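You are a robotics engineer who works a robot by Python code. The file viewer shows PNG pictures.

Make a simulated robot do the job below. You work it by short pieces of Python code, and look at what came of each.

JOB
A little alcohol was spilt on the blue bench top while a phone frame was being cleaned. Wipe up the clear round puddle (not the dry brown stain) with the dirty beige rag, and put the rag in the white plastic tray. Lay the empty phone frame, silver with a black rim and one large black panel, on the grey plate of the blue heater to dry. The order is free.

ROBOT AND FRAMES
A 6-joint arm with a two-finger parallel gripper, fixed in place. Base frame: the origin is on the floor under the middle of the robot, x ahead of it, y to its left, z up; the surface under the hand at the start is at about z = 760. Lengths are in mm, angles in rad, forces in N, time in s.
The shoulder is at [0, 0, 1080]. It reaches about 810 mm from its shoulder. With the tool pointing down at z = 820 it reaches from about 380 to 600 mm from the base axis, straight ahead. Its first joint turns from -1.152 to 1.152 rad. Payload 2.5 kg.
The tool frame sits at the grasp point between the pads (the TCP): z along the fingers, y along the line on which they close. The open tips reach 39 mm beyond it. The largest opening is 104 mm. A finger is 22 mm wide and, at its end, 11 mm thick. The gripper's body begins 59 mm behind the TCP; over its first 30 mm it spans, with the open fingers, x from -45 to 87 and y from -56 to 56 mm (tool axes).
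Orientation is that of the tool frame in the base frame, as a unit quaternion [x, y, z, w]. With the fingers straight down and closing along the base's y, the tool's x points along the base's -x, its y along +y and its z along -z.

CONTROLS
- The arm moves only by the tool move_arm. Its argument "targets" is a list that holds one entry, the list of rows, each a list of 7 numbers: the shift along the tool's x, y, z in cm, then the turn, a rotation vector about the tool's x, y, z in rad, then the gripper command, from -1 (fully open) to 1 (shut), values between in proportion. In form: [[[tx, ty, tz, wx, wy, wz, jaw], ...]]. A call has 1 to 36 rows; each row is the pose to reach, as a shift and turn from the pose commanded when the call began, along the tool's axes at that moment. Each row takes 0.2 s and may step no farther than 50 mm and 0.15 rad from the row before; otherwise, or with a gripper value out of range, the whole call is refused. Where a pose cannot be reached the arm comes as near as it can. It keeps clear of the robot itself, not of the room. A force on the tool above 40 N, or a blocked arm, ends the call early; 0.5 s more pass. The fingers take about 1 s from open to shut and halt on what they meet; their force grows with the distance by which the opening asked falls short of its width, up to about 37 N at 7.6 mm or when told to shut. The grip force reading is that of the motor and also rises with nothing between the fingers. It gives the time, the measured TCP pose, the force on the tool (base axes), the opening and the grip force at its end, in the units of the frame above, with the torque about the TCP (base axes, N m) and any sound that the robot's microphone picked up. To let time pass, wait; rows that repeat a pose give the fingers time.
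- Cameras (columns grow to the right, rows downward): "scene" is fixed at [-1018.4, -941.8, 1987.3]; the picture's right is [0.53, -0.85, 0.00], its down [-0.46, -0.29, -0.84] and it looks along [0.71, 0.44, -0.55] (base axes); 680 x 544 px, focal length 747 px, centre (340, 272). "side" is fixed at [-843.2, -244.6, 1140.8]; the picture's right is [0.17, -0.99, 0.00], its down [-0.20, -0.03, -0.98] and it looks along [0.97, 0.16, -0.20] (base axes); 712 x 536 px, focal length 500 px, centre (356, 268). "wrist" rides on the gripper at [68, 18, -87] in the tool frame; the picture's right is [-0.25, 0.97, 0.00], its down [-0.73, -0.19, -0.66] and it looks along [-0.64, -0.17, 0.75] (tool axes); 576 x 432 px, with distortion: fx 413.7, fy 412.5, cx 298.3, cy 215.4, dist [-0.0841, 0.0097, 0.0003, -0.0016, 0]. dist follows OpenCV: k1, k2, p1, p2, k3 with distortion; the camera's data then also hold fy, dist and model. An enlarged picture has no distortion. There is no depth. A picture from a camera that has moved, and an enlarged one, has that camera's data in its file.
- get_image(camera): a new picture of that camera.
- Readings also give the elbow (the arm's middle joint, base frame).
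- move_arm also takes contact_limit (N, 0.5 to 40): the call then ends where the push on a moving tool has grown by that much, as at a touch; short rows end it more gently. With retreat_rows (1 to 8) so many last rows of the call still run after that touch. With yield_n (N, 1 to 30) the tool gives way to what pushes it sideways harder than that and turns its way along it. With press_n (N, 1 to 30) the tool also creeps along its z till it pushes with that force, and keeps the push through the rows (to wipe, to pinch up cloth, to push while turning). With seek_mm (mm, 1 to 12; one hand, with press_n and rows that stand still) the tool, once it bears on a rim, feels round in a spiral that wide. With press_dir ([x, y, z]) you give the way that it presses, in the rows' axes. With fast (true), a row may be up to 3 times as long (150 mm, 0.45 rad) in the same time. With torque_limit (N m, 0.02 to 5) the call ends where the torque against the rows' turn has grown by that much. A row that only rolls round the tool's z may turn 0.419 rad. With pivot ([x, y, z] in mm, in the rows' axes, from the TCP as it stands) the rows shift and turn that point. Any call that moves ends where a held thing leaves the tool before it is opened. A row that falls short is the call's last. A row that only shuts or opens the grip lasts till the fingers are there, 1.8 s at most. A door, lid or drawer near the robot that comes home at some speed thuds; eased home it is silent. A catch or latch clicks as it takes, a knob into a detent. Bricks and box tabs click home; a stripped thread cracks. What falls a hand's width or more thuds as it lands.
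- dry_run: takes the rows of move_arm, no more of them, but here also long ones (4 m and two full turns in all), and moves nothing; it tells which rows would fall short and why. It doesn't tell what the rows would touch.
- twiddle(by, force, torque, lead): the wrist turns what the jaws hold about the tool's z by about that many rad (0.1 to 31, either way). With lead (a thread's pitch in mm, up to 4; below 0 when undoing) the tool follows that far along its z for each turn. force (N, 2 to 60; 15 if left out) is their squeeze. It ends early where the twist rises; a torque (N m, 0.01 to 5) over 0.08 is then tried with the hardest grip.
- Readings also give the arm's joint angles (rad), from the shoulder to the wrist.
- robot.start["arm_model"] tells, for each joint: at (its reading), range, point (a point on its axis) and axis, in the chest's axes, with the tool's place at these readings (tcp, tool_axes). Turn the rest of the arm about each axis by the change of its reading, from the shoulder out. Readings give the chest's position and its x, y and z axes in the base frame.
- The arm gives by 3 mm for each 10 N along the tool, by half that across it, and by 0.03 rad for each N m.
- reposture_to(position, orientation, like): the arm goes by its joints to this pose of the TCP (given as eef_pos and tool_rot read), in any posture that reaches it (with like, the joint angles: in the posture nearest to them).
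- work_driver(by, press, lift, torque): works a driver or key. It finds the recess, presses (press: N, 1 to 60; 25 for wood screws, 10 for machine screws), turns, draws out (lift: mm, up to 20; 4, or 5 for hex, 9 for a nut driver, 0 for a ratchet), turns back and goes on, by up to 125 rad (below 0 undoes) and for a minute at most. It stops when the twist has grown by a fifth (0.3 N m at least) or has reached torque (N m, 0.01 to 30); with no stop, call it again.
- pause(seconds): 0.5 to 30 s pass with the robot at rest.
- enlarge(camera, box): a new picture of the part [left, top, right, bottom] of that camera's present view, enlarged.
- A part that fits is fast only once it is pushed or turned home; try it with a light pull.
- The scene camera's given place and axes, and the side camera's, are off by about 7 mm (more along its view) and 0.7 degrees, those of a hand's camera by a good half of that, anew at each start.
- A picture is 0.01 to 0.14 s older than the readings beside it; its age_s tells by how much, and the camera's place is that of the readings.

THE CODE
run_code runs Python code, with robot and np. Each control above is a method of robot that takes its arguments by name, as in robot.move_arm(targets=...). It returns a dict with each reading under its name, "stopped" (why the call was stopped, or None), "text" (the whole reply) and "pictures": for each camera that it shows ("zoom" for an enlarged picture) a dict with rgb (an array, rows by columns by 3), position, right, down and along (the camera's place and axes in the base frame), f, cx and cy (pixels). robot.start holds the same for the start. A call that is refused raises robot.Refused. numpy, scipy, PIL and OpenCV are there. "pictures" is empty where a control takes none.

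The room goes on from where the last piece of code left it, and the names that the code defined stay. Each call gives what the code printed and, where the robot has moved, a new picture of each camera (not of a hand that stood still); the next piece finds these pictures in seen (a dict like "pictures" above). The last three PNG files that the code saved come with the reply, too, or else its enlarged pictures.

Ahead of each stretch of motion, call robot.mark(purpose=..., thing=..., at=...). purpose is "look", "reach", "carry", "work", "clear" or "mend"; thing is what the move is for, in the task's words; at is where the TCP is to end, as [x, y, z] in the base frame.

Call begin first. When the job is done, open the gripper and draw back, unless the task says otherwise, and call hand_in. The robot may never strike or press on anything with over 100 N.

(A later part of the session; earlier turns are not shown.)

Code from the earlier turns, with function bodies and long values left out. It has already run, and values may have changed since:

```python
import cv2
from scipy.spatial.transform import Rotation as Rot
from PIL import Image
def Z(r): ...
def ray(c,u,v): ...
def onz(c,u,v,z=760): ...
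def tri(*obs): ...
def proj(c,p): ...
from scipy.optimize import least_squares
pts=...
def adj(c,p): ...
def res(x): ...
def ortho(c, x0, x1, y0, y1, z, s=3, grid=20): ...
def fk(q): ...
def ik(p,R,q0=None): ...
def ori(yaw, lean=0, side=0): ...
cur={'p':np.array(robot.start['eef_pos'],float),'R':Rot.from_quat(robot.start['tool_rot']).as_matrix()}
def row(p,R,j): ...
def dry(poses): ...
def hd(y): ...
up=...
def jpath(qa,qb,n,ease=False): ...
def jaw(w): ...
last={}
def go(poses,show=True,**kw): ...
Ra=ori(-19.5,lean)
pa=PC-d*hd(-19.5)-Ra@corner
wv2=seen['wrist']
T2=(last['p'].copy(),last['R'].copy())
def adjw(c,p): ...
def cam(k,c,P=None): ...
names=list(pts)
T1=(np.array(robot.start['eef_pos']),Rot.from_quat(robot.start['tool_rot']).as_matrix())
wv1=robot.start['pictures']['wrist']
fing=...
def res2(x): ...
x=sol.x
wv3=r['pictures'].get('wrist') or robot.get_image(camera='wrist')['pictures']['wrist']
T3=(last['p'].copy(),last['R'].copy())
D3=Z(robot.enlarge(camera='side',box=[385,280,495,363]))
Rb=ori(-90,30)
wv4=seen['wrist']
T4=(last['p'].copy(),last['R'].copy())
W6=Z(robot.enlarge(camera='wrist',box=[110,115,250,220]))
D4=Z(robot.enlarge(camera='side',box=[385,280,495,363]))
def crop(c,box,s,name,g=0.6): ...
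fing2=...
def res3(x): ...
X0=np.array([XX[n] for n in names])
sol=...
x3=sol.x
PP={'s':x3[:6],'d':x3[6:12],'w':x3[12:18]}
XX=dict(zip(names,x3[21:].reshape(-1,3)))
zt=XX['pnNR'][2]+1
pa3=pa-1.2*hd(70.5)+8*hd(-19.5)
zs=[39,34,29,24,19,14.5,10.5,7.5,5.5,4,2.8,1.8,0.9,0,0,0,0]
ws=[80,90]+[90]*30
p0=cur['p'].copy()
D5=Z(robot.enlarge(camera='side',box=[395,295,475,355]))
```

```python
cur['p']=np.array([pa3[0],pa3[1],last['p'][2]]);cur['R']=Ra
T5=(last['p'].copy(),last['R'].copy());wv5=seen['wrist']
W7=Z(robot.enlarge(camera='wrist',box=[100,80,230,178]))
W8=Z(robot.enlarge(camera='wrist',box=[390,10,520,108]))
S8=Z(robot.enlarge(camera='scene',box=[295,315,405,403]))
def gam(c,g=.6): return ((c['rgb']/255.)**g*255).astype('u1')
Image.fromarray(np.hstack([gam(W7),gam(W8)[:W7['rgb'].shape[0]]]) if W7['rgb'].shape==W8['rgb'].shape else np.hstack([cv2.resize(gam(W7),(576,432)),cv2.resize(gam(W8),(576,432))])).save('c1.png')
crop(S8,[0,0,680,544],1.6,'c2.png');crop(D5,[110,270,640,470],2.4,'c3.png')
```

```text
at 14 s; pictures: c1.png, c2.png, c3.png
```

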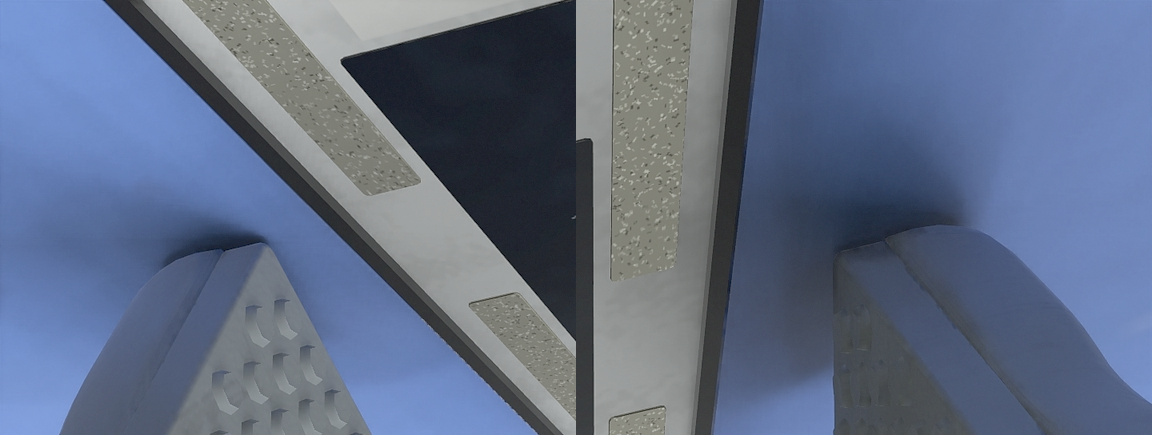

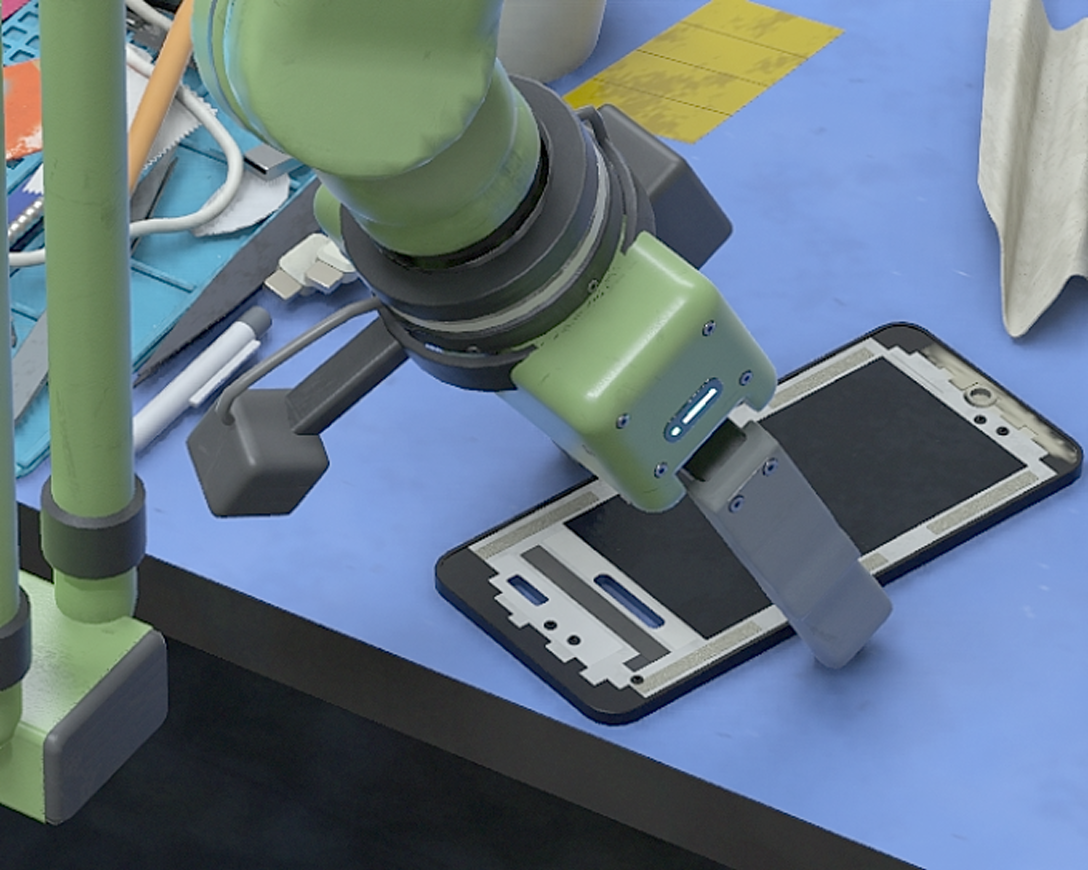

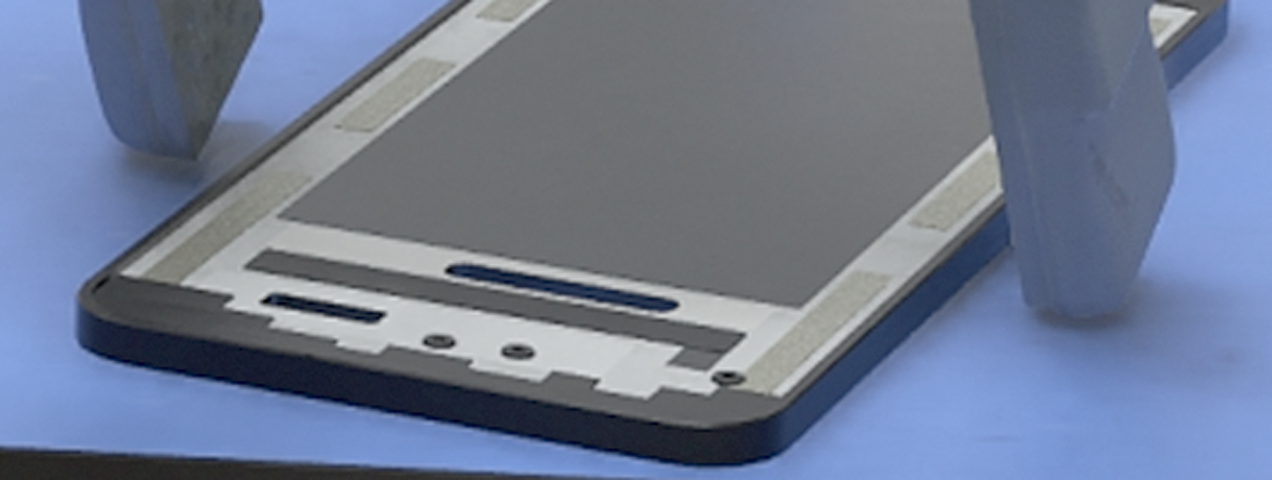

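```python
fing3=fing2+[(T5,'w',W7,89.4,-1,11,266,241),(T5,'w',W8,89.4,1,11,836-576,250),(T3,'w',wv3,74.7,-1,11,179,133),(T3,'w',wv3,74.7,1,11,425.5,75.5),(T3,'w',wv3,74.7,-1,-11,205.5,185.5),
 (T5,'d',D5,89.4,1,11,110+198/2.4,270+160/2.4),(T5,'d',D5,89.4,-1,11,110+1028/2.4,270+310/2.4)]
rear=[(T1,wv1,104,-1,103,360),(T2,wv2,94.8,-1,116,365),(T5,wv5,89.4,-1,124,367),(T4,wv4,69.1,-1,158,376),(T2,wv2,94.8,1,564,299),(T5,wv5,89.4,1,552,306),(T4,wv4,69.1,1,511,327)]
def res4(x):
    P={'s':x[:6],'d':x[6:12],'w':x[12:18]};g,hw,L,kk,pl,g2,fl=x[18:25];X=x[25:].reshape(-1,3);r=[]
    for n,p in zip(names,X):
        for k,c,u,v in pts[n]:
            o,d=ray(cam(k,c,P),u,v);e=(p-o)-d*(d@(p-o));r+=list(e/0.6)
    for T,k,c,w,s,xx,u,v in fing3:
        if w==74.7: w=w+fl
        p=T[0]+T[1]@np.array([np.sign(xx)*hw,s*(w/2+g),L-kk*(104-w)]);o,d=ray(cam(k,c,P),u,v);e=(p-o)-d*(d@(p-o));r+=list(e/0.4)
    for T,c,w,s,u,v in rear:
        p=T[0]+T[1]@np.array([-hw,s*(w/2+g2),L-pl-kk*(104-w)]);o,d=ray(cam('w',c,P),u,v);e=(p-o)-d*(d@(p-o));r+=list(e/0.4)
    r+=[g/1.5,(L-39)/1,(g2-g)/1,fl/3]
    for k,s in(('s',1),('d',1),('w',.55)):
        r+=list(P[k][:3]/(5*s))+list(P[k][3:]/(0.008*s))
    zb=X[names.index('puddle')][2]-0.3
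    r.append((zb-(T5[0]+T5[1]@np.array([hw,0,L-kk*(104-89.4)]))[2])/0.6)
    for grp in(('plBL','plBR','plFR','plFL'),('phdot1','phdot2','phdot3','phdot4','pnNR','pnFR','pnFL')):
        zz=[X[names.index(n)][2] for n in grp];r+=list((np.array(zz)-np.mean(zz))/0.5)
    return np.array(r)
X0=np.array([XX[n] for n in names])
sol=least_squares(res4,np.r_[x3[:18],0.5,10,39,.17,40,.5,0,X0.ravel()],loss='soft_l1',x_scale=np.r_[[1,1,1,.002,.002,.002]*3,1,1,1,.02,1,1,1,np.ones(X0.size)],max_nfev=40)
x4=sol.x;PP={'s':x4[:6],'d':x4[6:12],'w':x4[12:18]};print('g,hw,L,k,pl,g2,fl',x4[18:25].round(3).tolist(),sol.cost)
for k in PP: print(k,PP[k][:3],np.degrees(PP[k][3:]))
XX=dict(zip(names,x4[25:].reshape(-1,3)))
for n in names: print(n,XX[n],tri(*[(cam(k,c),u,v) for k,c,u,v in pts[n]])[1])
zt=XX['pnNR'][2]+1
for c,uv in((W7,(103,0)),(W7,(536,434)),(W8,(762-576,0)),(W8,(724-576,434))):
    P=onz(cam('w',c),*uv,zt);print(uv,P,(P-T5[0])@hd(-19.5),(P-T5[0])@hd(70.5))
```

```text
g,hw,L,k,pl,g2,fl [1.867, 10.58, 39.224, 0.181, 69.867, 2.15, -3.56] 89.011133449027
s [-6.58  2.22 -1.39] [-0.01 -0.24 -0.1 ]
d [-4.28  3.77  1.87] [ 0.23  0.27 -0.17]
w [-2.7  -0.54  6.78] [ 0.2   0.12 -0.28]
ragL [ 397.08 -317.9   760.96] [0.16 0.08 0.27 0.25]
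puddle [ 248.56 -409.33  760.52] [1.09 0.92 0.83 0.53]
phcam [ 326.7  -274.75  764.37] [0.24 0.48 0.62 0.3 ]
phdot1 [ 318.   -278.77  764.51] [0.12 0.08 0.18]
phdot2 [ 317.12 -286.    764.47] [0.07 0.04 0.1 ]
phdot3 [ 190.45 -225.81  764.58] [0.2 0.2]
phdot4 [ 188.66 -233.36  764.51] [0.13 0.13]
plBL [ 398.2  -535.19  834.77] [0.01 0.01]
plBR [ 396.49 -725.08  834.65] [0.12 0.12]
plFR [ 287.   -724.53  834.81] [0.27 0.27]
plFL [ 288.14 -535.75  834.79] [0.53 0.53]
htFL [ 208.22 -525.81  817.23] [0.37 0.37]
htFR [ 205.93 -733.27  817.19] [0.01 0.01]
trFL [ 373.1  -339.71  779.74] [0.46 0.67 0.49]
trBL [ 478.39 -333.42  779.49] [0.46 0.79 1.04]
trBR [ 482.85 -409.1   779.75] [0.32 0.87 0.6 ]
trFR [ 375.9  -417.19  780.3 ] [0. 0.]
ragR [ 489.21 -190.22  764.91] [0.13 0.13]
ragBL [ 467.37 -289.85  760.84] [0.07 0.07]
ragB2 [ 468.21 -266.25  769.8 ] [0.07 0.07]
rid1far [ 484.73 -202.83  776.02] [0.46 0.39 0.41]
rid2far [ 477.   -227.05  773.83] [0.35 0.2  0.26]
val12far [ 476.97 -217.95  766.96] [0.79 2.75 2.35]
val23far [ 473.17 -239.63  761.69] [0.12 0.12]
rid2near [ 372.78 -278.18  775.61] [0.86 0.86 0.57]
ragtip [ 354.7  -268.48  762.4 ] [0.58 0.51 0.34 0.58]
pnNR [ 205.15 -260.98  764.81] [0.06 0.06]
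pnFR [ 308.46 -298.15  764.44] [0.12 0.05 0.14]
pnFL [ 327.68 -244.55  764.37] [0.17 0.34 0.43]
(103, 0) [ 192.11 -267.62  765.81] -23.19202690474973 -39.63254250877977
(536, 434) [ 251.22 -288.67  765.81] 39.56113801160686 -39.74513129804011
(186, 0) [ 219.52 -197.89  765.81] -20.632250042967936 35.24698389773792
(148, 434) [ 260.06 -211.24  765.81] 22.036565845815858 36.196469250364046
at 14 s; pictures: none, as the robot has not moved
```

```python
def tipL(w): return 39-0.182*(104-w)
p0=cur['p'].copy();sh=-0.8*hd(70.5)
r=go([(p0+sh*s-z*up,Ra,jaw(w)) for s,z,w in((.5,1.2,84),(1,2.4,80),(1,3.2,80),(1,3.3,80),(1,3.4,72),(1,3.4,65),(1,3.4,65),(1,3.4,65))])
T6=(last['p'].copy(),last['R'].copy())
D6=Z(robot.enlarge(camera='side',box=[395,295,475,355]))
W9=Z(robot.enlarge(camera='wrist',box=[110,80,240,178]))
W10=Z(robot.enlarge(camera='wrist',box=[370,20,500,118]))
Image.fromarray(np.hstack([cv2.resize(gam(W9),(576,432)),cv2.resize(gam(W10),(576,432))])).save('c1.png')
crop(D6,[110,270,640,470],2.4,'c3.png')
```

```text
time: 16.0
eef_pos: [225.9, -239.2, 795.9]
tool_rot: [0.164, 0.951, -0.043, 0.257]
contact_force: [1.0, 0.4, 2.5]
mean force: [0.2, 0.28, 3.38]
moment: [0.01, 0.0, -0.02]
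grip_width: 74.9
finger_force: 34.0
joint angles: [1.014, 0.976, 0.0, 2.443, -0.241, -0.885, -0.014]
elbow: [151.8, -245.8, 1243.2]
joints allow a turn about the tool's z of: [2.967, -2.967]
chest position: [-1.0, 0.3, 1080.1]
chest axes: [[1.0, 0.0, 0.0], [0.0, 1.0, 0.0], [0.0, 0.0, 1.0]]
err [-1.12  0.21  1.5 ] [ 0.06 -0.26 -0.03]
at 16 s; pictures: scene, wrist, side, c1.png, c3.png
```

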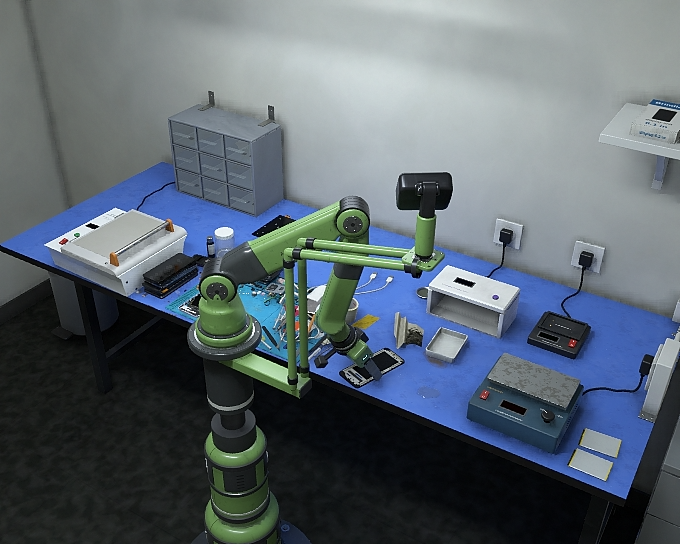

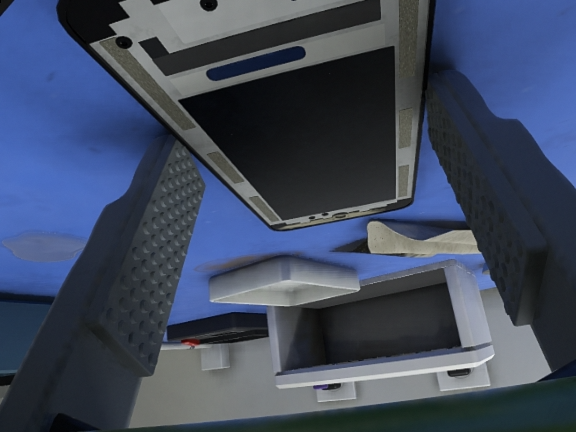

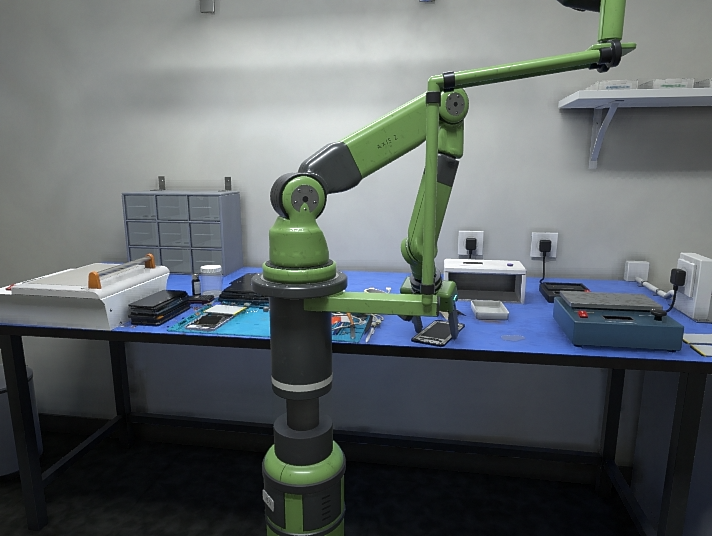

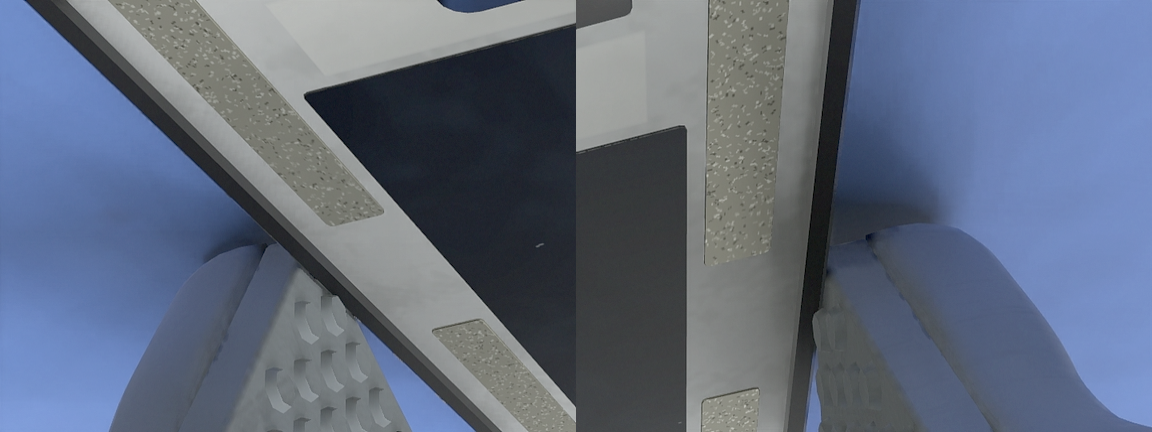

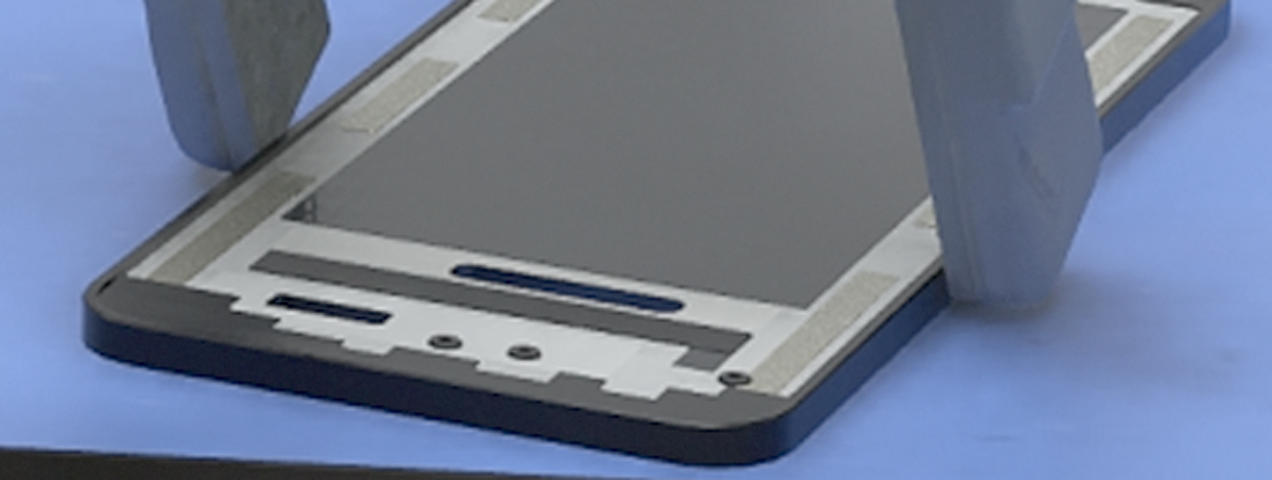

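```python
PCn=np.array([257.2,-250.2,760.3]);ph_t=[T6[1].T@(PCn+a*hd(-19.6)+b*hd(70.4)-T6[0]) for a in(-80,80) for b in(-37.7,37.7)]
print((PCn-T6[0])@hd(-19.5),(PCn-T6[0])@hd(70.5))
pb=np.array([339.5,-592,870.3])
print(ik(pb,Rb,[.95,1.3,0,.6,-.67,.9,.6]))
robot.mark(purpose='carry',thing='empty phone frame',at=[float(v) for v in pb])
pg=cur['p'].copy()
r=go([(pg+z*up+s*np.array([1,-1,0]),Ra,jaw(65)) for z,s in((2,0),(6,0),(12,0),(20,1),(28,2))])
D7=Z(robot.enlarge(camera='side',box=[385,280,495,363]))
```

```text
33.17655412275665 0.07909829200306129
(array([ 0.96,  1.39,  0.  ,  0.5 , -0.65,  0.98,  0.55]), np.float64(0.04529192851104658))
time: 17.4
eef_pos: [228.1, -241.3, 823.2]
tool_rot: [0.164, 0.952, -0.043, 0.256]
contact_force: [0.7, 0.7, -0.3]
moment: [0.0, 0.03, 0.0]
grip_width: 74.9
finger_force: 34.6
joint angles: [1.011, 0.866, 0.0, 2.471, -0.305, -0.799, 0.021]
elbow: [142.4, -228.9, 1273.5]
joints allow a turn about the tool's z of: [2.967, -2.967]
chest position: [-1.0, 0.3, 1080.1]
chest axes: [[1.0, 0.0, 0.0], [0.0, 1.0, 0.0], [0.0, 0.0, 1.0]]
err [-0.92  0.11  0.8 ] [ 0.09 -0.12 -0.02]
at 17 s; pictures: scene, wrist, side, 058_zoom.png
```

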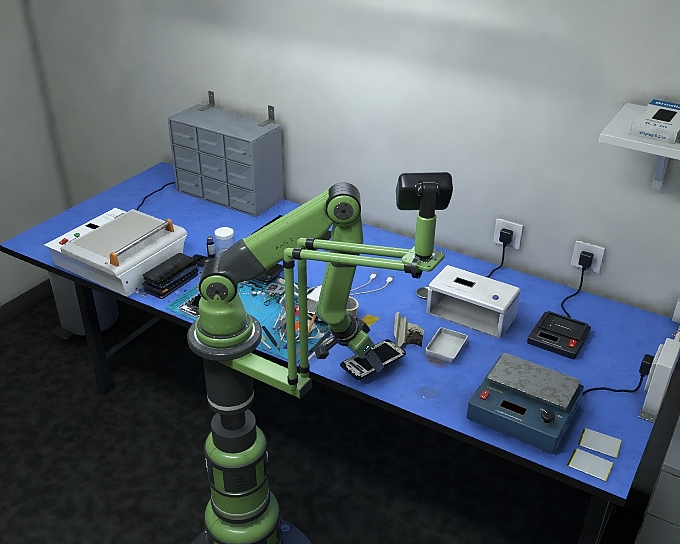

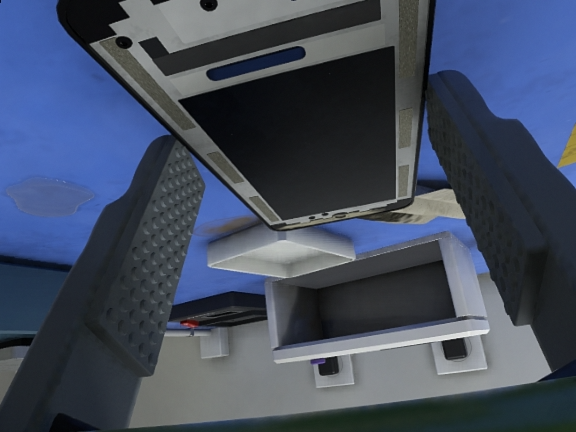

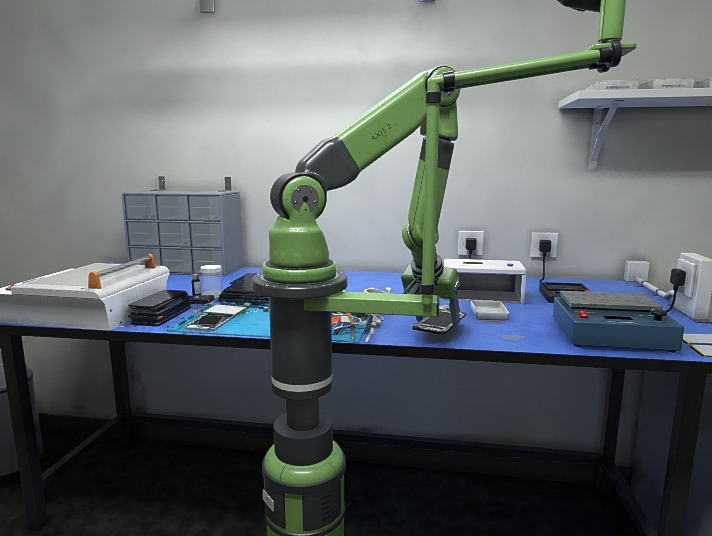

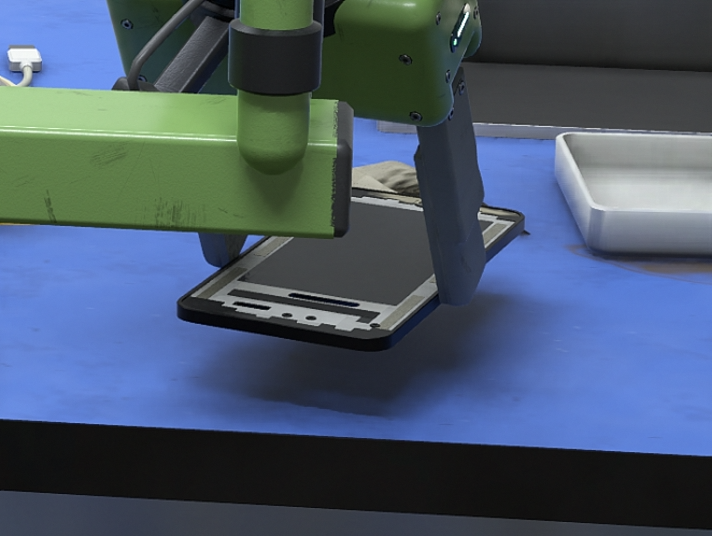

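```python
def bez(P,s):
    P=[np.array(p,float) for p in P]
    while len(P)>1: P=[a+(b-a)*s for a,b in zip(P,P[1:])]
    return P[0]
def ease(s): return s*s*(3-2*s)
def smooth_path(qa,qb,ctrl,oris,n,wt=400,ez=ease):
    # quintic Bezier in joint space fitted to a Cartesian Bezier
    ss=np.linspace(0,1,17)[1:-1];lin=np.array([qa+(qb-qa)*k/5 for k in range(1,5)])
    def f(v):
        Q=[qa]+list(lin+v.reshape(4,7))+[qb];r=[]
        for s in ss:
            p,R,_=fk(bez(Q,s));e=Rot.from_matrix(R@oris(s).T).as_rotvec()
            r+=list((p-bez(ctrl,s))*[.5,.5,1])+list(e*[wt,wt,wt/6])
        return np.r_[r,(v.reshape(4,7)*[10,10,10,10,90,10,90]).ravel()]
    v=least_squares(f,np.zeros(28),max_nfev=25).x
    Q=[qa]+list(lin+v.reshape(4,7))+[qb];out=[];qs=[]
    for i in range(1,n+1):
        q=bez(Q,ez(i/n));p,R,_=fk(q);out.append((p,Rot.from_matrix(R).as_matrix()));qs.append(q)
    return out,qs
qa,_=ik(cur['p'],Ra,last['q']);pov=pb+[-1,3,25];qb,_=ik(pov,Rb,[.95,1.3,0,.6,-.67,.9,.6])
B,qs=smooth_path(qa,qb,[cur['p'],cur['p']+[25,-70,95],pov+[-25,90,50],pov],lambda s:ori(-19.5-70.5*s,30),26)
B[-1]=(pov,Rb)
for (p,R),q in zip(B,qs):
    C=np.array([p+R@c for c in ph_t]);n=R@Ra.T@up
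    print(p,q,'low',C[:,2].min().round(),'ymin',C[:,1].min().round(),'tilt',np.degrees(np.arccos(min(1,n[2]))).round(1))
print(dry(B+[(pb+10*up,Rb),(pb-3*up,Rb)]))
```

```text
[ 229.34 -242.28  823.68] [ 1.01  0.86  0.    2.47 -0.3  -0.79  0.02] low 788.0 ymin -316.0 tilt 0.0
[ 230.26 -244.87  827.33] [ 1.    0.84  0.    2.46 -0.31 -0.77  0.04] low 791.0 ymin -320.0 tilt 0.0
[ 231.78 -249.24  832.93] [ 1.    0.82  0.    2.46 -0.31 -0.75  0.06] low 797.0 ymin -327.0 tilt 0.0
[ 233.91 -255.54  840.04] [ 0.99  0.79  0.    2.45 -0.31 -0.71  0.09] low 804.0 ymin -336.0 tilt 0.0
[ 236.69 -263.96  848.22] [ 0.99  0.76  0.    2.43 -0.31 -0.66  0.12] low 812.0 ymin -348.0 tilt 0.1
[ 240.18 -274.64  857.09] [ 0.98  0.73  0.    2.41 -0.32 -0.6   0.15] low 821.0 ymin -363.0 tilt 0.1
[ 244.42 -287.67  866.3 ] [ 0.98  0.7   0.    2.37 -0.32 -0.54  0.19] low 830.0 ymin -380.0 tilt 0.2
[ 249.44 -303.05  875.59] [ 0.97  0.68  0.    2.33 -0.33 -0.46  0.22] low 839.0 ymin -400.0 tilt 0.3
[ 255.22 -320.64  884.67] [ 0.97  0.66  0.    2.27 -0.34 -0.37  0.26] low 848.0 ymin -422.0 tilt 0.4
[ 261.65 -340.23  893.27] [ 0.96  0.66  0.    2.2  -0.35 -0.29  0.29] low 857.0 ymin -445.0 tilt 0.4
[ 268.61 -361.47  901.08] [ 0.96  0.66  0.    2.11 -0.37 -0.19  0.33] low 865.0 ymin -470.0 tilt 0.4
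[ 275.92 -383.98  907.8 ] [ 0.96  0.68  0.    2.02 -0.38 -0.1   0.36] low 872.0 ymin -496.0 tilt 0.3
[ 283.4  -407.31  913.15] [ 0.96  0.7   0.    1.92 -0.4  -0.01  0.39] low 877.0 ymin -521.0 tilt 0.3
[ 290.9  -430.99  916.98] [ 0.97  0.74  0.    1.81 -0.42  0.09  0.42] low 881.0 ymin -547.0 tilt 0.2
[ 298.28 -454.52  919.22] [ 0.97  0.78  0.    1.69 -0.44  0.18  0.44] low 883.0 ymin -572.0 tilt 0.1
[ 305.4  -477.4   919.95] [ 0.97  0.83 -0.    1.57 -0.46  0.28  0.46] low 884.0 ymin -596.0 tilt 0.1
[ 312.16 -499.12  919.34] [ 0.97  0.89 -0.    1.45 -0.48  0.37  0.48] low 883.0 ymin -618.0 tilt 0.1
[ 318.4  -519.18  917.61] [ 0.97  0.95 -0.    1.32 -0.51  0.47  0.5 ] low 881.0 ymin -638.0 tilt 0.2
[ 323.97 -537.11  915.01] [ 0.97  1.01 -0.    1.19 -0.53  0.56  0.52] low 879.0 ymin -656.0 tilt 0.2
[ 328.7  -552.5   911.77] [ 0.97  1.07 -0.    1.06 -0.56  0.65  0.53] low 875.0 ymin -671.0 tilt 0.2
[ 332.46 -565.06  908.15] [ 0.97  1.14 -0.    0.93 -0.58  0.74  0.54] low 872.0 ymin -682.0 tilt 0.2
[ 335.19 -574.68  904.43] [ 0.97  1.19 -0.    0.82 -0.6   0.82  0.54] low 868.0 ymin -691.0 tilt 0.2
[ 336.96 -581.51  900.92] [ 0.96  1.25 -0.    0.72 -0.63  0.89  0.55] low 865.0 ymin -696.0 tilt 0.2
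[ 337.94 -585.88  897.99] [ 0.96  1.28 -0.    0.64 -0.64  0.94  0.55] low 862.0 ymin -700.0 tilt 0.1
[ 338.38 -588.25  896.01] [ 0.96  1.31 -0.    0.59 -0.65  0.98  0.55] low 860.0 ymin -701.0 tilt 0.0
[ 338.5 -589.   895.3] [ 0.96  1.32  0.    0.57 -0.66  0.99  0.55] low 859.0 ymin -702.0 tilt 0.0
every row is in reach
at 17 s; pictures: scene, wrist, side
```

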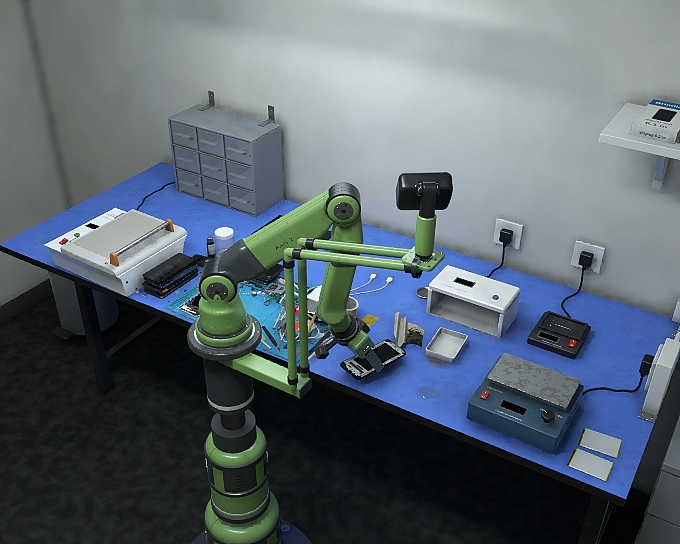

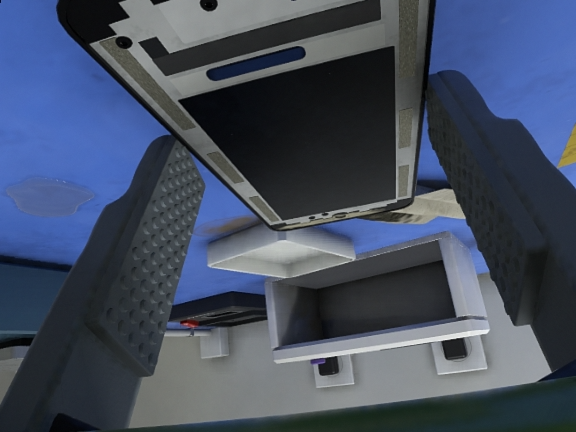

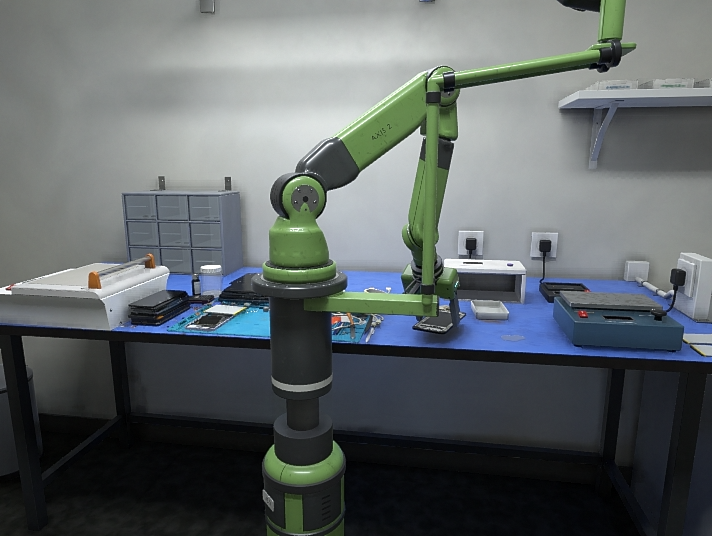

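```python
r=go([(p,R,jaw(65)) for p,R in B])
S9=Z(robot.enlarge(camera='scene',box=[465,310,605,422]))
D8=Z(robot.enlarge(camera='side',box=[535,240,695,360]))
```

```text
time: 23.1
eef_pos: [335.5, -589.1, 894.2]
tool_rot: [0.684, 0.682, -0.181, 0.183]
contact_force: [-0.3, -0.7, -0.7]
moment: [-0.02, -0.02, 0.02]
grip_width: 74.9
finger_force: 35.0
joint angles: [0.963, 1.318, 0.0, 0.581, -0.653, 0.981, 0.553]
elbow: [185.9, -266.8, 1139.3]
joints allow a turn about the tool's z of: [2.443, -3.491]
chest position: [-1.0, 0.3, 1080.1]
chest axes: [[1.0, 0.0, 0.0], [0.0, 1.0, 0.0], [0.0, 0.0, 1.0]]
err [-3.  -0.1 -1.1] [ 0.16 -0.2  -0.11]
at 23 s; pictures: scene, wrist, side, 063_zoom.png, 064_zoom.png
```

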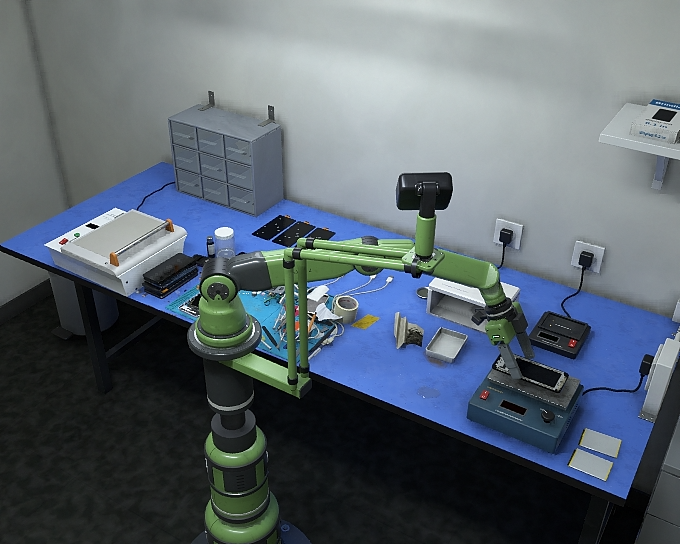

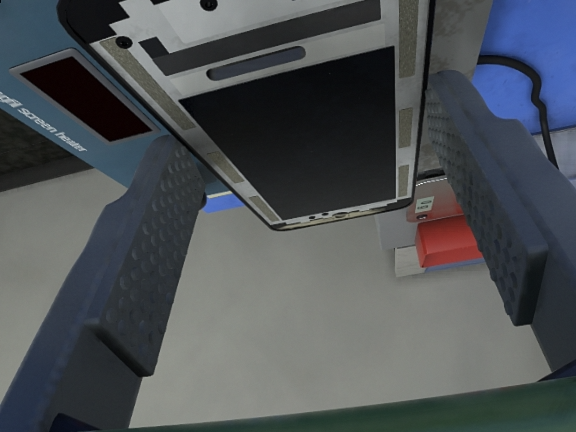

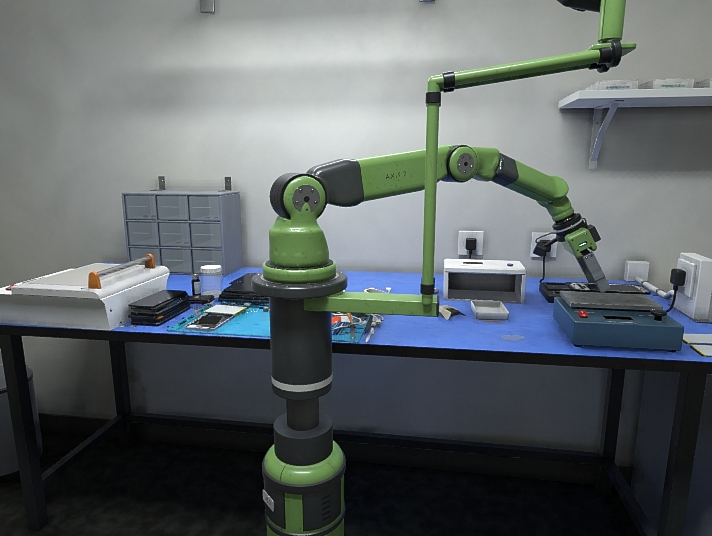

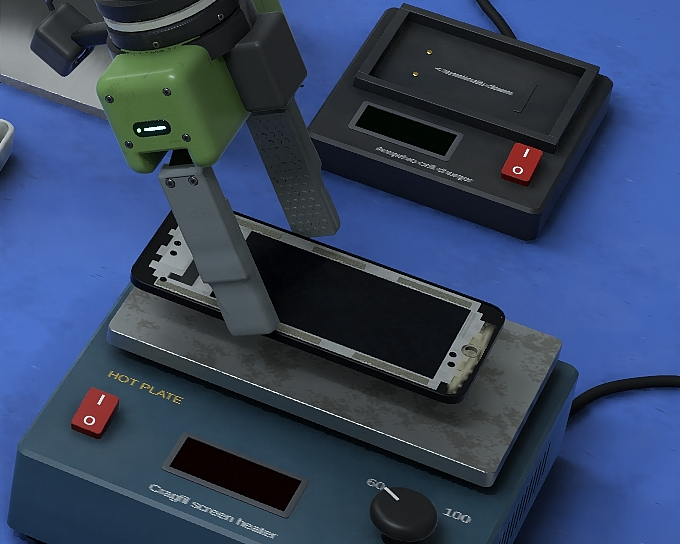

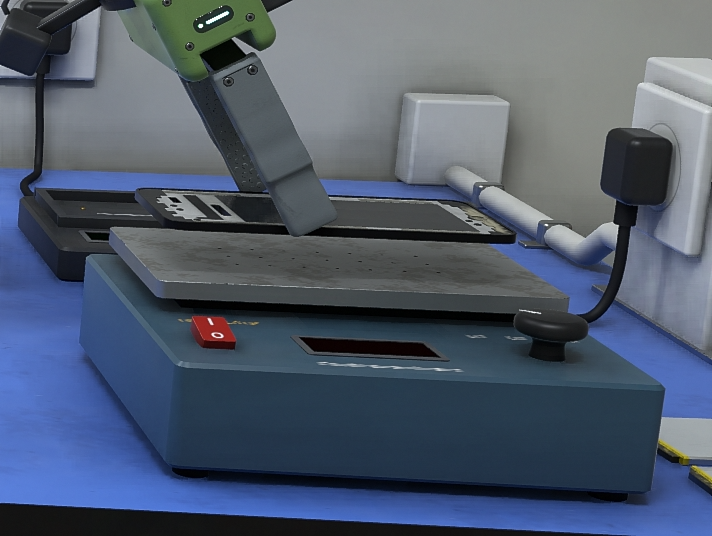

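```python
T7=(last['p'].copy(),last['R'].copy())
def carried(P): return T7[0]+T7[1]@T6[1].T@(np.array(P)-T6[0])
for n,uv in(('phcam',(470,351)),('phdot3',(177,243)),('phdot4',(172,253))):
    P=carried(XX[n]);print(n,P,proj(cam('s',S9),P),onz(cam('s',S9),*uv,P[2]),proj(cam('d',D8),P))
print('frame centre',carried(PCn),'plate',np.mean([XX[n] for n in('plBL','plBR','plFR','plFL')],0))
P=T7[0]+T7[1]@np.array([10.5,-45,33.5]);print(P,proj(cam('d',D8),P),proj(cam('s',S9),P))
print(tri((cam('d',D8),297,236),(cam('s',S9),236,336)))
```

```text
phcam [ 335.52 -695.78  861.97] [473.77 348.18] [ 332.55 -694.88  861.97] [474.41 217.58]
phdot3 [ 336.37 -551.01  863.14] [180.52 240.3 ] [ 333.45 -550.32  863.14] [171.9  205.02]
phdot4 [ 328.66 -551.83  863.05] [176.18 249.74] [ 325.18 -551.02  863.05] [177.42 208.83]
frame centre [ 335.56 -622.04  858.38] plate [ 342.46 -630.14  834.76]
[ 290.6  -596.57  859.76] [292.58 236.95] [235.56 331.75]
(array([ 286.99, -597.75,  860.87]), array([0.48, 0.48]))
at 23 s; pictures: none, as the robot has not moved
```

```python
pb=np.array([342.5,-592,871.3]);p0=cur['p'].copy()
zs=[20,15.5,11.5,8,5.5,3.5,2,1,0,-1,-2,-3,-4]
P=[(pb+z*up+(p0-pb)*[1,1,0]*max(0,1-(i+1)/4),Rb) for i,z in enumerate(zs)]
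t=dry(P);print(t)
if 'every row' in t:
    r=go([(p,R,jaw(65)) for p,R in P],contact_limit=3.5)
    D8=Z(robot.enlarge(camera='side',box=[545,260,675,358]))
```

```text
every row is in reach
time: 26.1
eef_pos: [341.1, -593.0, 870.2]
tool_rot: [0.684, 0.682, -0.183, 0.185]
contact_force: [0.1, 0.6, -0.7]
moment: [-0.08, 0.0, -0.02]
grip_width: 74.9
finger_force: 34.0
joint angles: [0.962, 1.41, 0.0, 0.466, -0.656, 1.004, 0.539]
elbow: [186.5, -271.7, 1104.6]
joints allow a turn about the tool's z of: [2.443, -3.491]
chest position: [-1.0, 0.3, 1080.1]
chest axes: [[1.0, 0.0, 0.0], [0.0, 1.0, 0.0], [0.0, 0.0, 1.0]]
stopped in row 13: the force on the tool changed by as much as was asked; the commanded pose now lies on the row's line, as far along as the tool got
err [-1.4 -1.   2.9] [-0.16 -0.2  -0.11]
at 26 s; pictures: scene, wrist, side, 068_zoom.png
```

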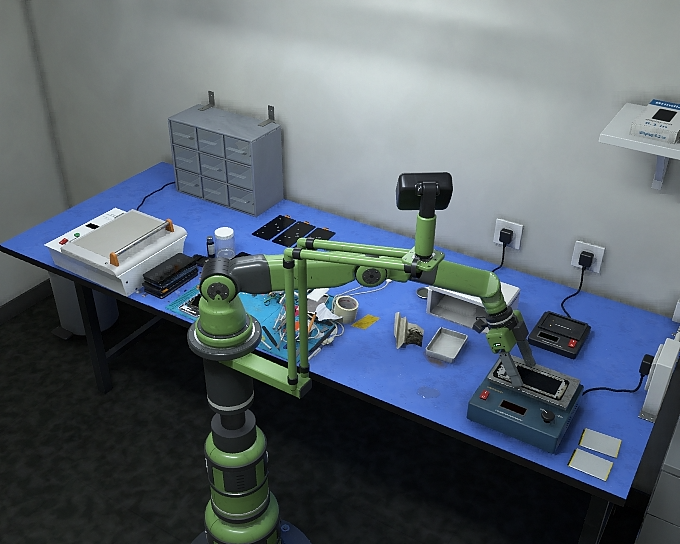

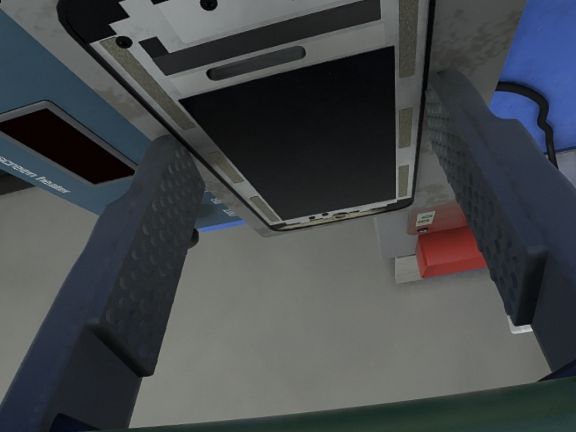

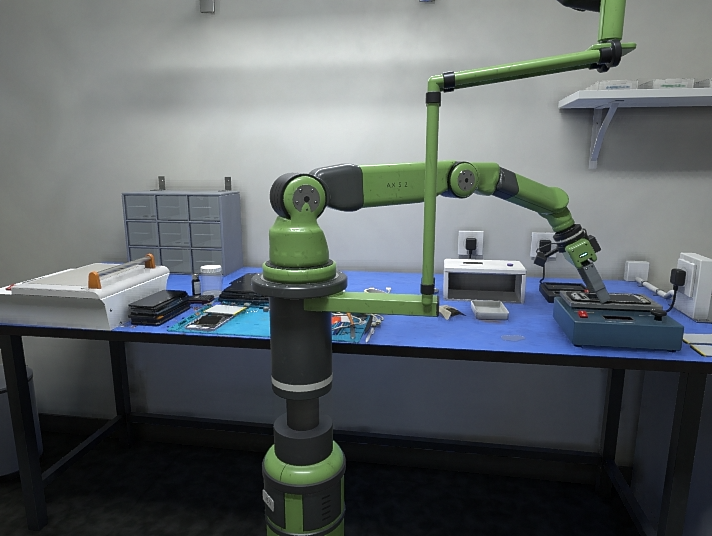

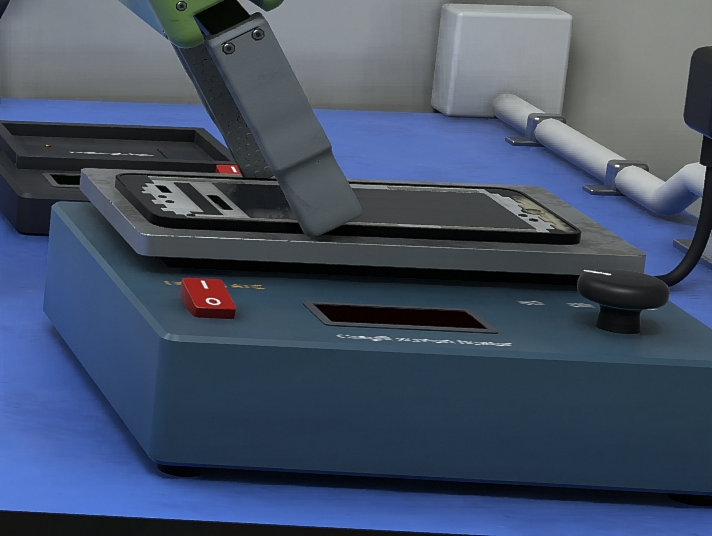

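```python
cur['p']=np.array([pb[0],pb[1],last['p'][2]]);cur['R']=Rb
p0=cur['p'].copy()
rel=[(p0+np.array(o),Rb,jaw(w)) for o,w in(([0,0,.6],78),([0,0,2],83),([0,0,4],86),([0,1,10],86),([0,3,19],86),([0,7,30],86))]
Rr=ori(26.3);pr=np.array([426.2,-248.7,832.])
ps=rel[-1][0]
qa,_=ik(ps,Rb,last['q']);qb,e=ik(pr,Rr,[.53,1,0,1.3,-.2,1,-1.2]);print(qa,qb,e)
B,qs=smooth_path(qa,qb,[ps,ps+[0,40,70],pr+[-20,-60,90],pr],lambda s:ori(-90+116.3*s,30*(1-s)),22,wt=100,ez=lambda s:0.25*s*(2-s)+0.75*ease(s))
B[-1]=(pr,Rr)
prev=(ps,Rb);ok=True
for (p,R),q in zip(B,qs):
    st=np.linalg.norm(p-prev[0]);an=Rot.from_matrix(R@prev[1].T).magnitude();prev=(p,R);ok&=st<50 and an<.149
    print(p,q,round(st),round(an,3),min((p+R@np.array([a,b,37]))[2] for a in(-11,11) for b in(-54,54)).round())
t=dry([(p,R) for p,R,j in rel]+B);print(t,ok)
if ok and 'every row' in t:
    robot.mark(purpose='clear',thing='empty phone frame',at=[float(v) for v in ps])
    r=go(rel)
    if not r['stopped']:
        robot.mark(purpose='reach',thing='dirty beige rag',at=[426.2,-248.7,788.])
        r=go([(p,R,jaw(86-36*np.clip((i-5)/10,0,1))) for i,(p,R) in enumerate(B)])
        S10=Z(robot.enlarge(camera='scene',box=[465,330,605,442]))
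```

```text
[ 0.95  1.31  0.    0.59 -0.66  0.99  0.56] [ 0.53  1.03  0.    1.4  -0.22  0.83 -1.2 ] 5.053500111056173e-05
[ 342.88 -581.57  905.53] [ 0.95  1.28 -0.    0.62 -0.63  0.99  0.51] 6 0.034 868.0
[ 343.66 -576.03  911.66] [ 0.96  1.25 -0.    0.66 -0.6   0.98  0.46] 8 0.046 873.0
[ 345.09 -567.92  917.99] [ 0.95  1.21 -0.    0.71 -0.57  0.97  0.39] 10 0.058 879.0
[ 347.35 -556.79  923.9 ] [ 0.95  1.17 -0.    0.77 -0.53  0.96  0.32] 13 0.071 884.0
[ 350.59 -542.34  928.82] [ 0.94  1.13 -0.    0.84 -0.49  0.96  0.23] 16 0.084 889.0
[ 354.84 -524.52  932.29] [ 0.93  1.08 -0.    0.91 -0.45  0.95  0.13] 19 0.096 891.0
[ 360.07 -503.51  933.94] [ 0.91  1.04 -0.    0.98 -0.41  0.94  0.03] 22 0.108 893.0
[ 366.11 -479.79  933.56] [ 0.89  1.   -0.    1.05 -0.37  0.93 -0.07] 24 0.119 892.0
[ 372.76 -454.01  931.08] [ 0.86  0.97 -0.    1.12 -0.34  0.93 -0.18] 27 0.128 889.0
[ 379.72 -427.04  926.54] [ 0.83  0.94 -0.    1.19 -0.31  0.92 -0.3 ] 28 0.135 885.0
[ 386.74 -399.81  920.13] [ 0.79  0.93 -0.    1.25 -0.28  0.91 -0.41] 29 0.14 878.0
[ 393.53 -373.24  912.08] [ 0.75  0.92 -0.    1.3  -0.26  0.9  -0.52] 29 0.143 871.0
[ 399.91 -348.21  902.73] [ 0.72  0.92 -0.    1.34 -0.24  0.9  -0.63] 27 0.142 862.0
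[ 405.69 -325.43  892.45] [ 0.68  0.92 -0.    1.37 -0.22  0.89 -0.73] 26 0.139 853.0
[ 410.79 -305.46  881.67] [ 0.64  0.93 -0.    1.39 -0.21  0.88 -0.83] 23 0.132 842.0
[ 415.12 -288.64  870.87] [ 0.61  0.95 -0.    1.4  -0.21  0.87 -0.92] 20 0.123 832.0
[ 418.69 -275.09  860.54] [ 0.59  0.97 -0.    1.41 -0.21  0.86 -1.  ] 17 0.111 822.0
[ 421.5  -264.72  851.18] [ 0.56  0.99 -0.    1.41 -0.21  0.85 -1.07] 14 0.096 814.0
[ 423.61 -257.28  843.26] [ 0.55  1.   -0.    1.41 -0.21  0.84 -1.13] 11 0.079 806.0
[ 425.06 -252.37  837.2 ] [ 0.54  1.02 -0.    1.41 -0.21  0.83 -1.17] 8 0.059 800.0
[ 425.91 -249.6   833.34] [ 0.53  1.02 -0.    1.4  -0.22  0.83 -1.19] 5 0.037 796.0
[ 426.2 -248.7  832. ] [ 0.53  1.03  0.    1.4  -0.22  0.83 -1.2 ] 2 0.013 795.0
every row is in reach True
time: 28.2
eef_pos: [343.3, -583.4, 900.2]
tool_rot: [0.683, 0.683, -0.183, 0.184]
contact_force: [0.1, -0.4, 0.6]
moment: [0.01, -0.03, -0.01]
grip_width: 85.6
finger_force: 0.0
joint angles: [0.951, 1.293, 0.0, 0.614, -0.663, 0.974, 0.576]
elbow: [193.1, -264.8, 1144.0]
joints allow a turn about the tool's z of: [2.443, -3.491]
chest position: [-1.0, 0.3, 1080.1]
chest axes: [[1.0, 0.0, 0.0], [0.0, 1.0, 0.0], [0.0, 0.0, 1.0]]
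err [0.8 1.6 0. ] [-0.08 -0.08  0.02]
time: 32.9
eef_pos: [426.2, -248.7, 830.8]
tool_rot: [-0.228, 0.974, 0.001, 0.0]
contact_force: [0.4, -0.3, -0.3]
moment: [0.03, 0.03, 0.01]
grip_width: 49.7
finger_force: 0.0
joint angles: [0.531, 1.028, 0.0, 1.405, -0.213, 0.826, -1.208]
elbow: [253.9, -150.4, 1226.9]
joints allow a turn about the tool's z of: [4.189, -1.745]
chest position: [-1.0, 0.3, 1080.1]
chest axes: [[1.0, 0.0, 0.0], [0.0, 1.0, 0.0], [0.0, 0.0, 1.0]]
err [ 0.   0.  -1.2] [0.11 0.03 0.05]
at 33 s; pictures: scene, wrist, side, 073_zoom.png
```

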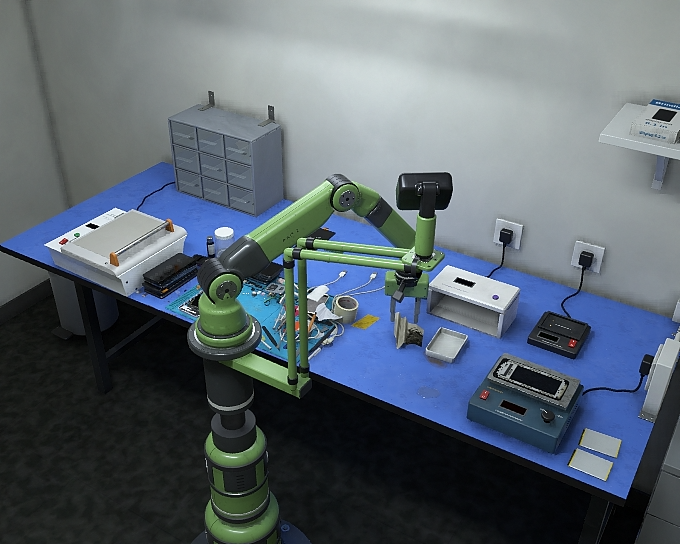

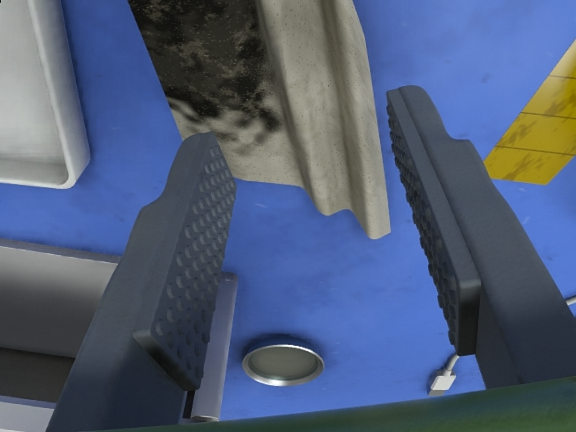

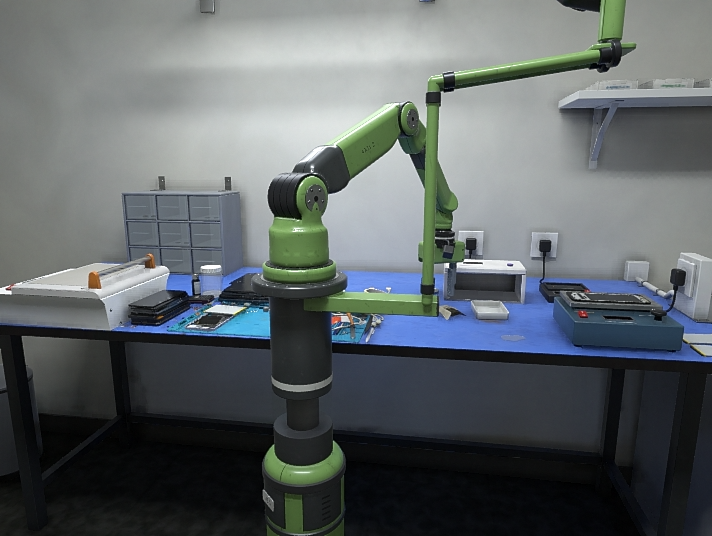

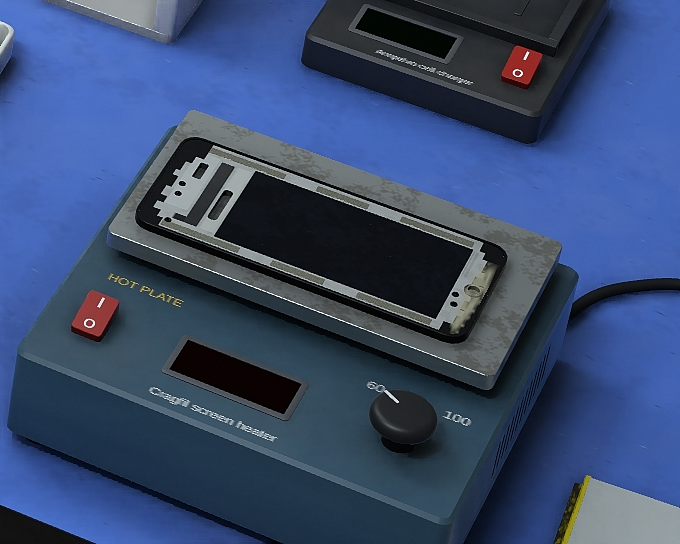

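```python
wv8=seen['wrist'];c=cam('w',wv8);im=cv2.resize(wv8['rgb'],None,fx=2,fy=2)
for s in(-1,1):
    Q=[pr*[1,1,0]+[0,0,764]+Rr@np.array([a,s*b,0]) for a,b in((-11,25),(11,25),(11,36),(-11,36))]
    cv2.polylines(im,[np.array([proj(c,q)*2 for q in Q]).astype('i4')],True,(255,0,0),1)
Image.fromarray(im).save('c1.png')
S11=Z(robot.enlarge(camera='scene',box=[140,205,340,365]));crop(S11,[0,0,680,544],1.4,'c2.png',.8)
S12=Z(robot.enlarge(camera='scene',box=[365,285,475,373]));crop(S12,[0,0,680,544],1.4,'c3.png',.8)
```

```text
at 33 s; pictures: c1.png, c2.png, c3.png
```

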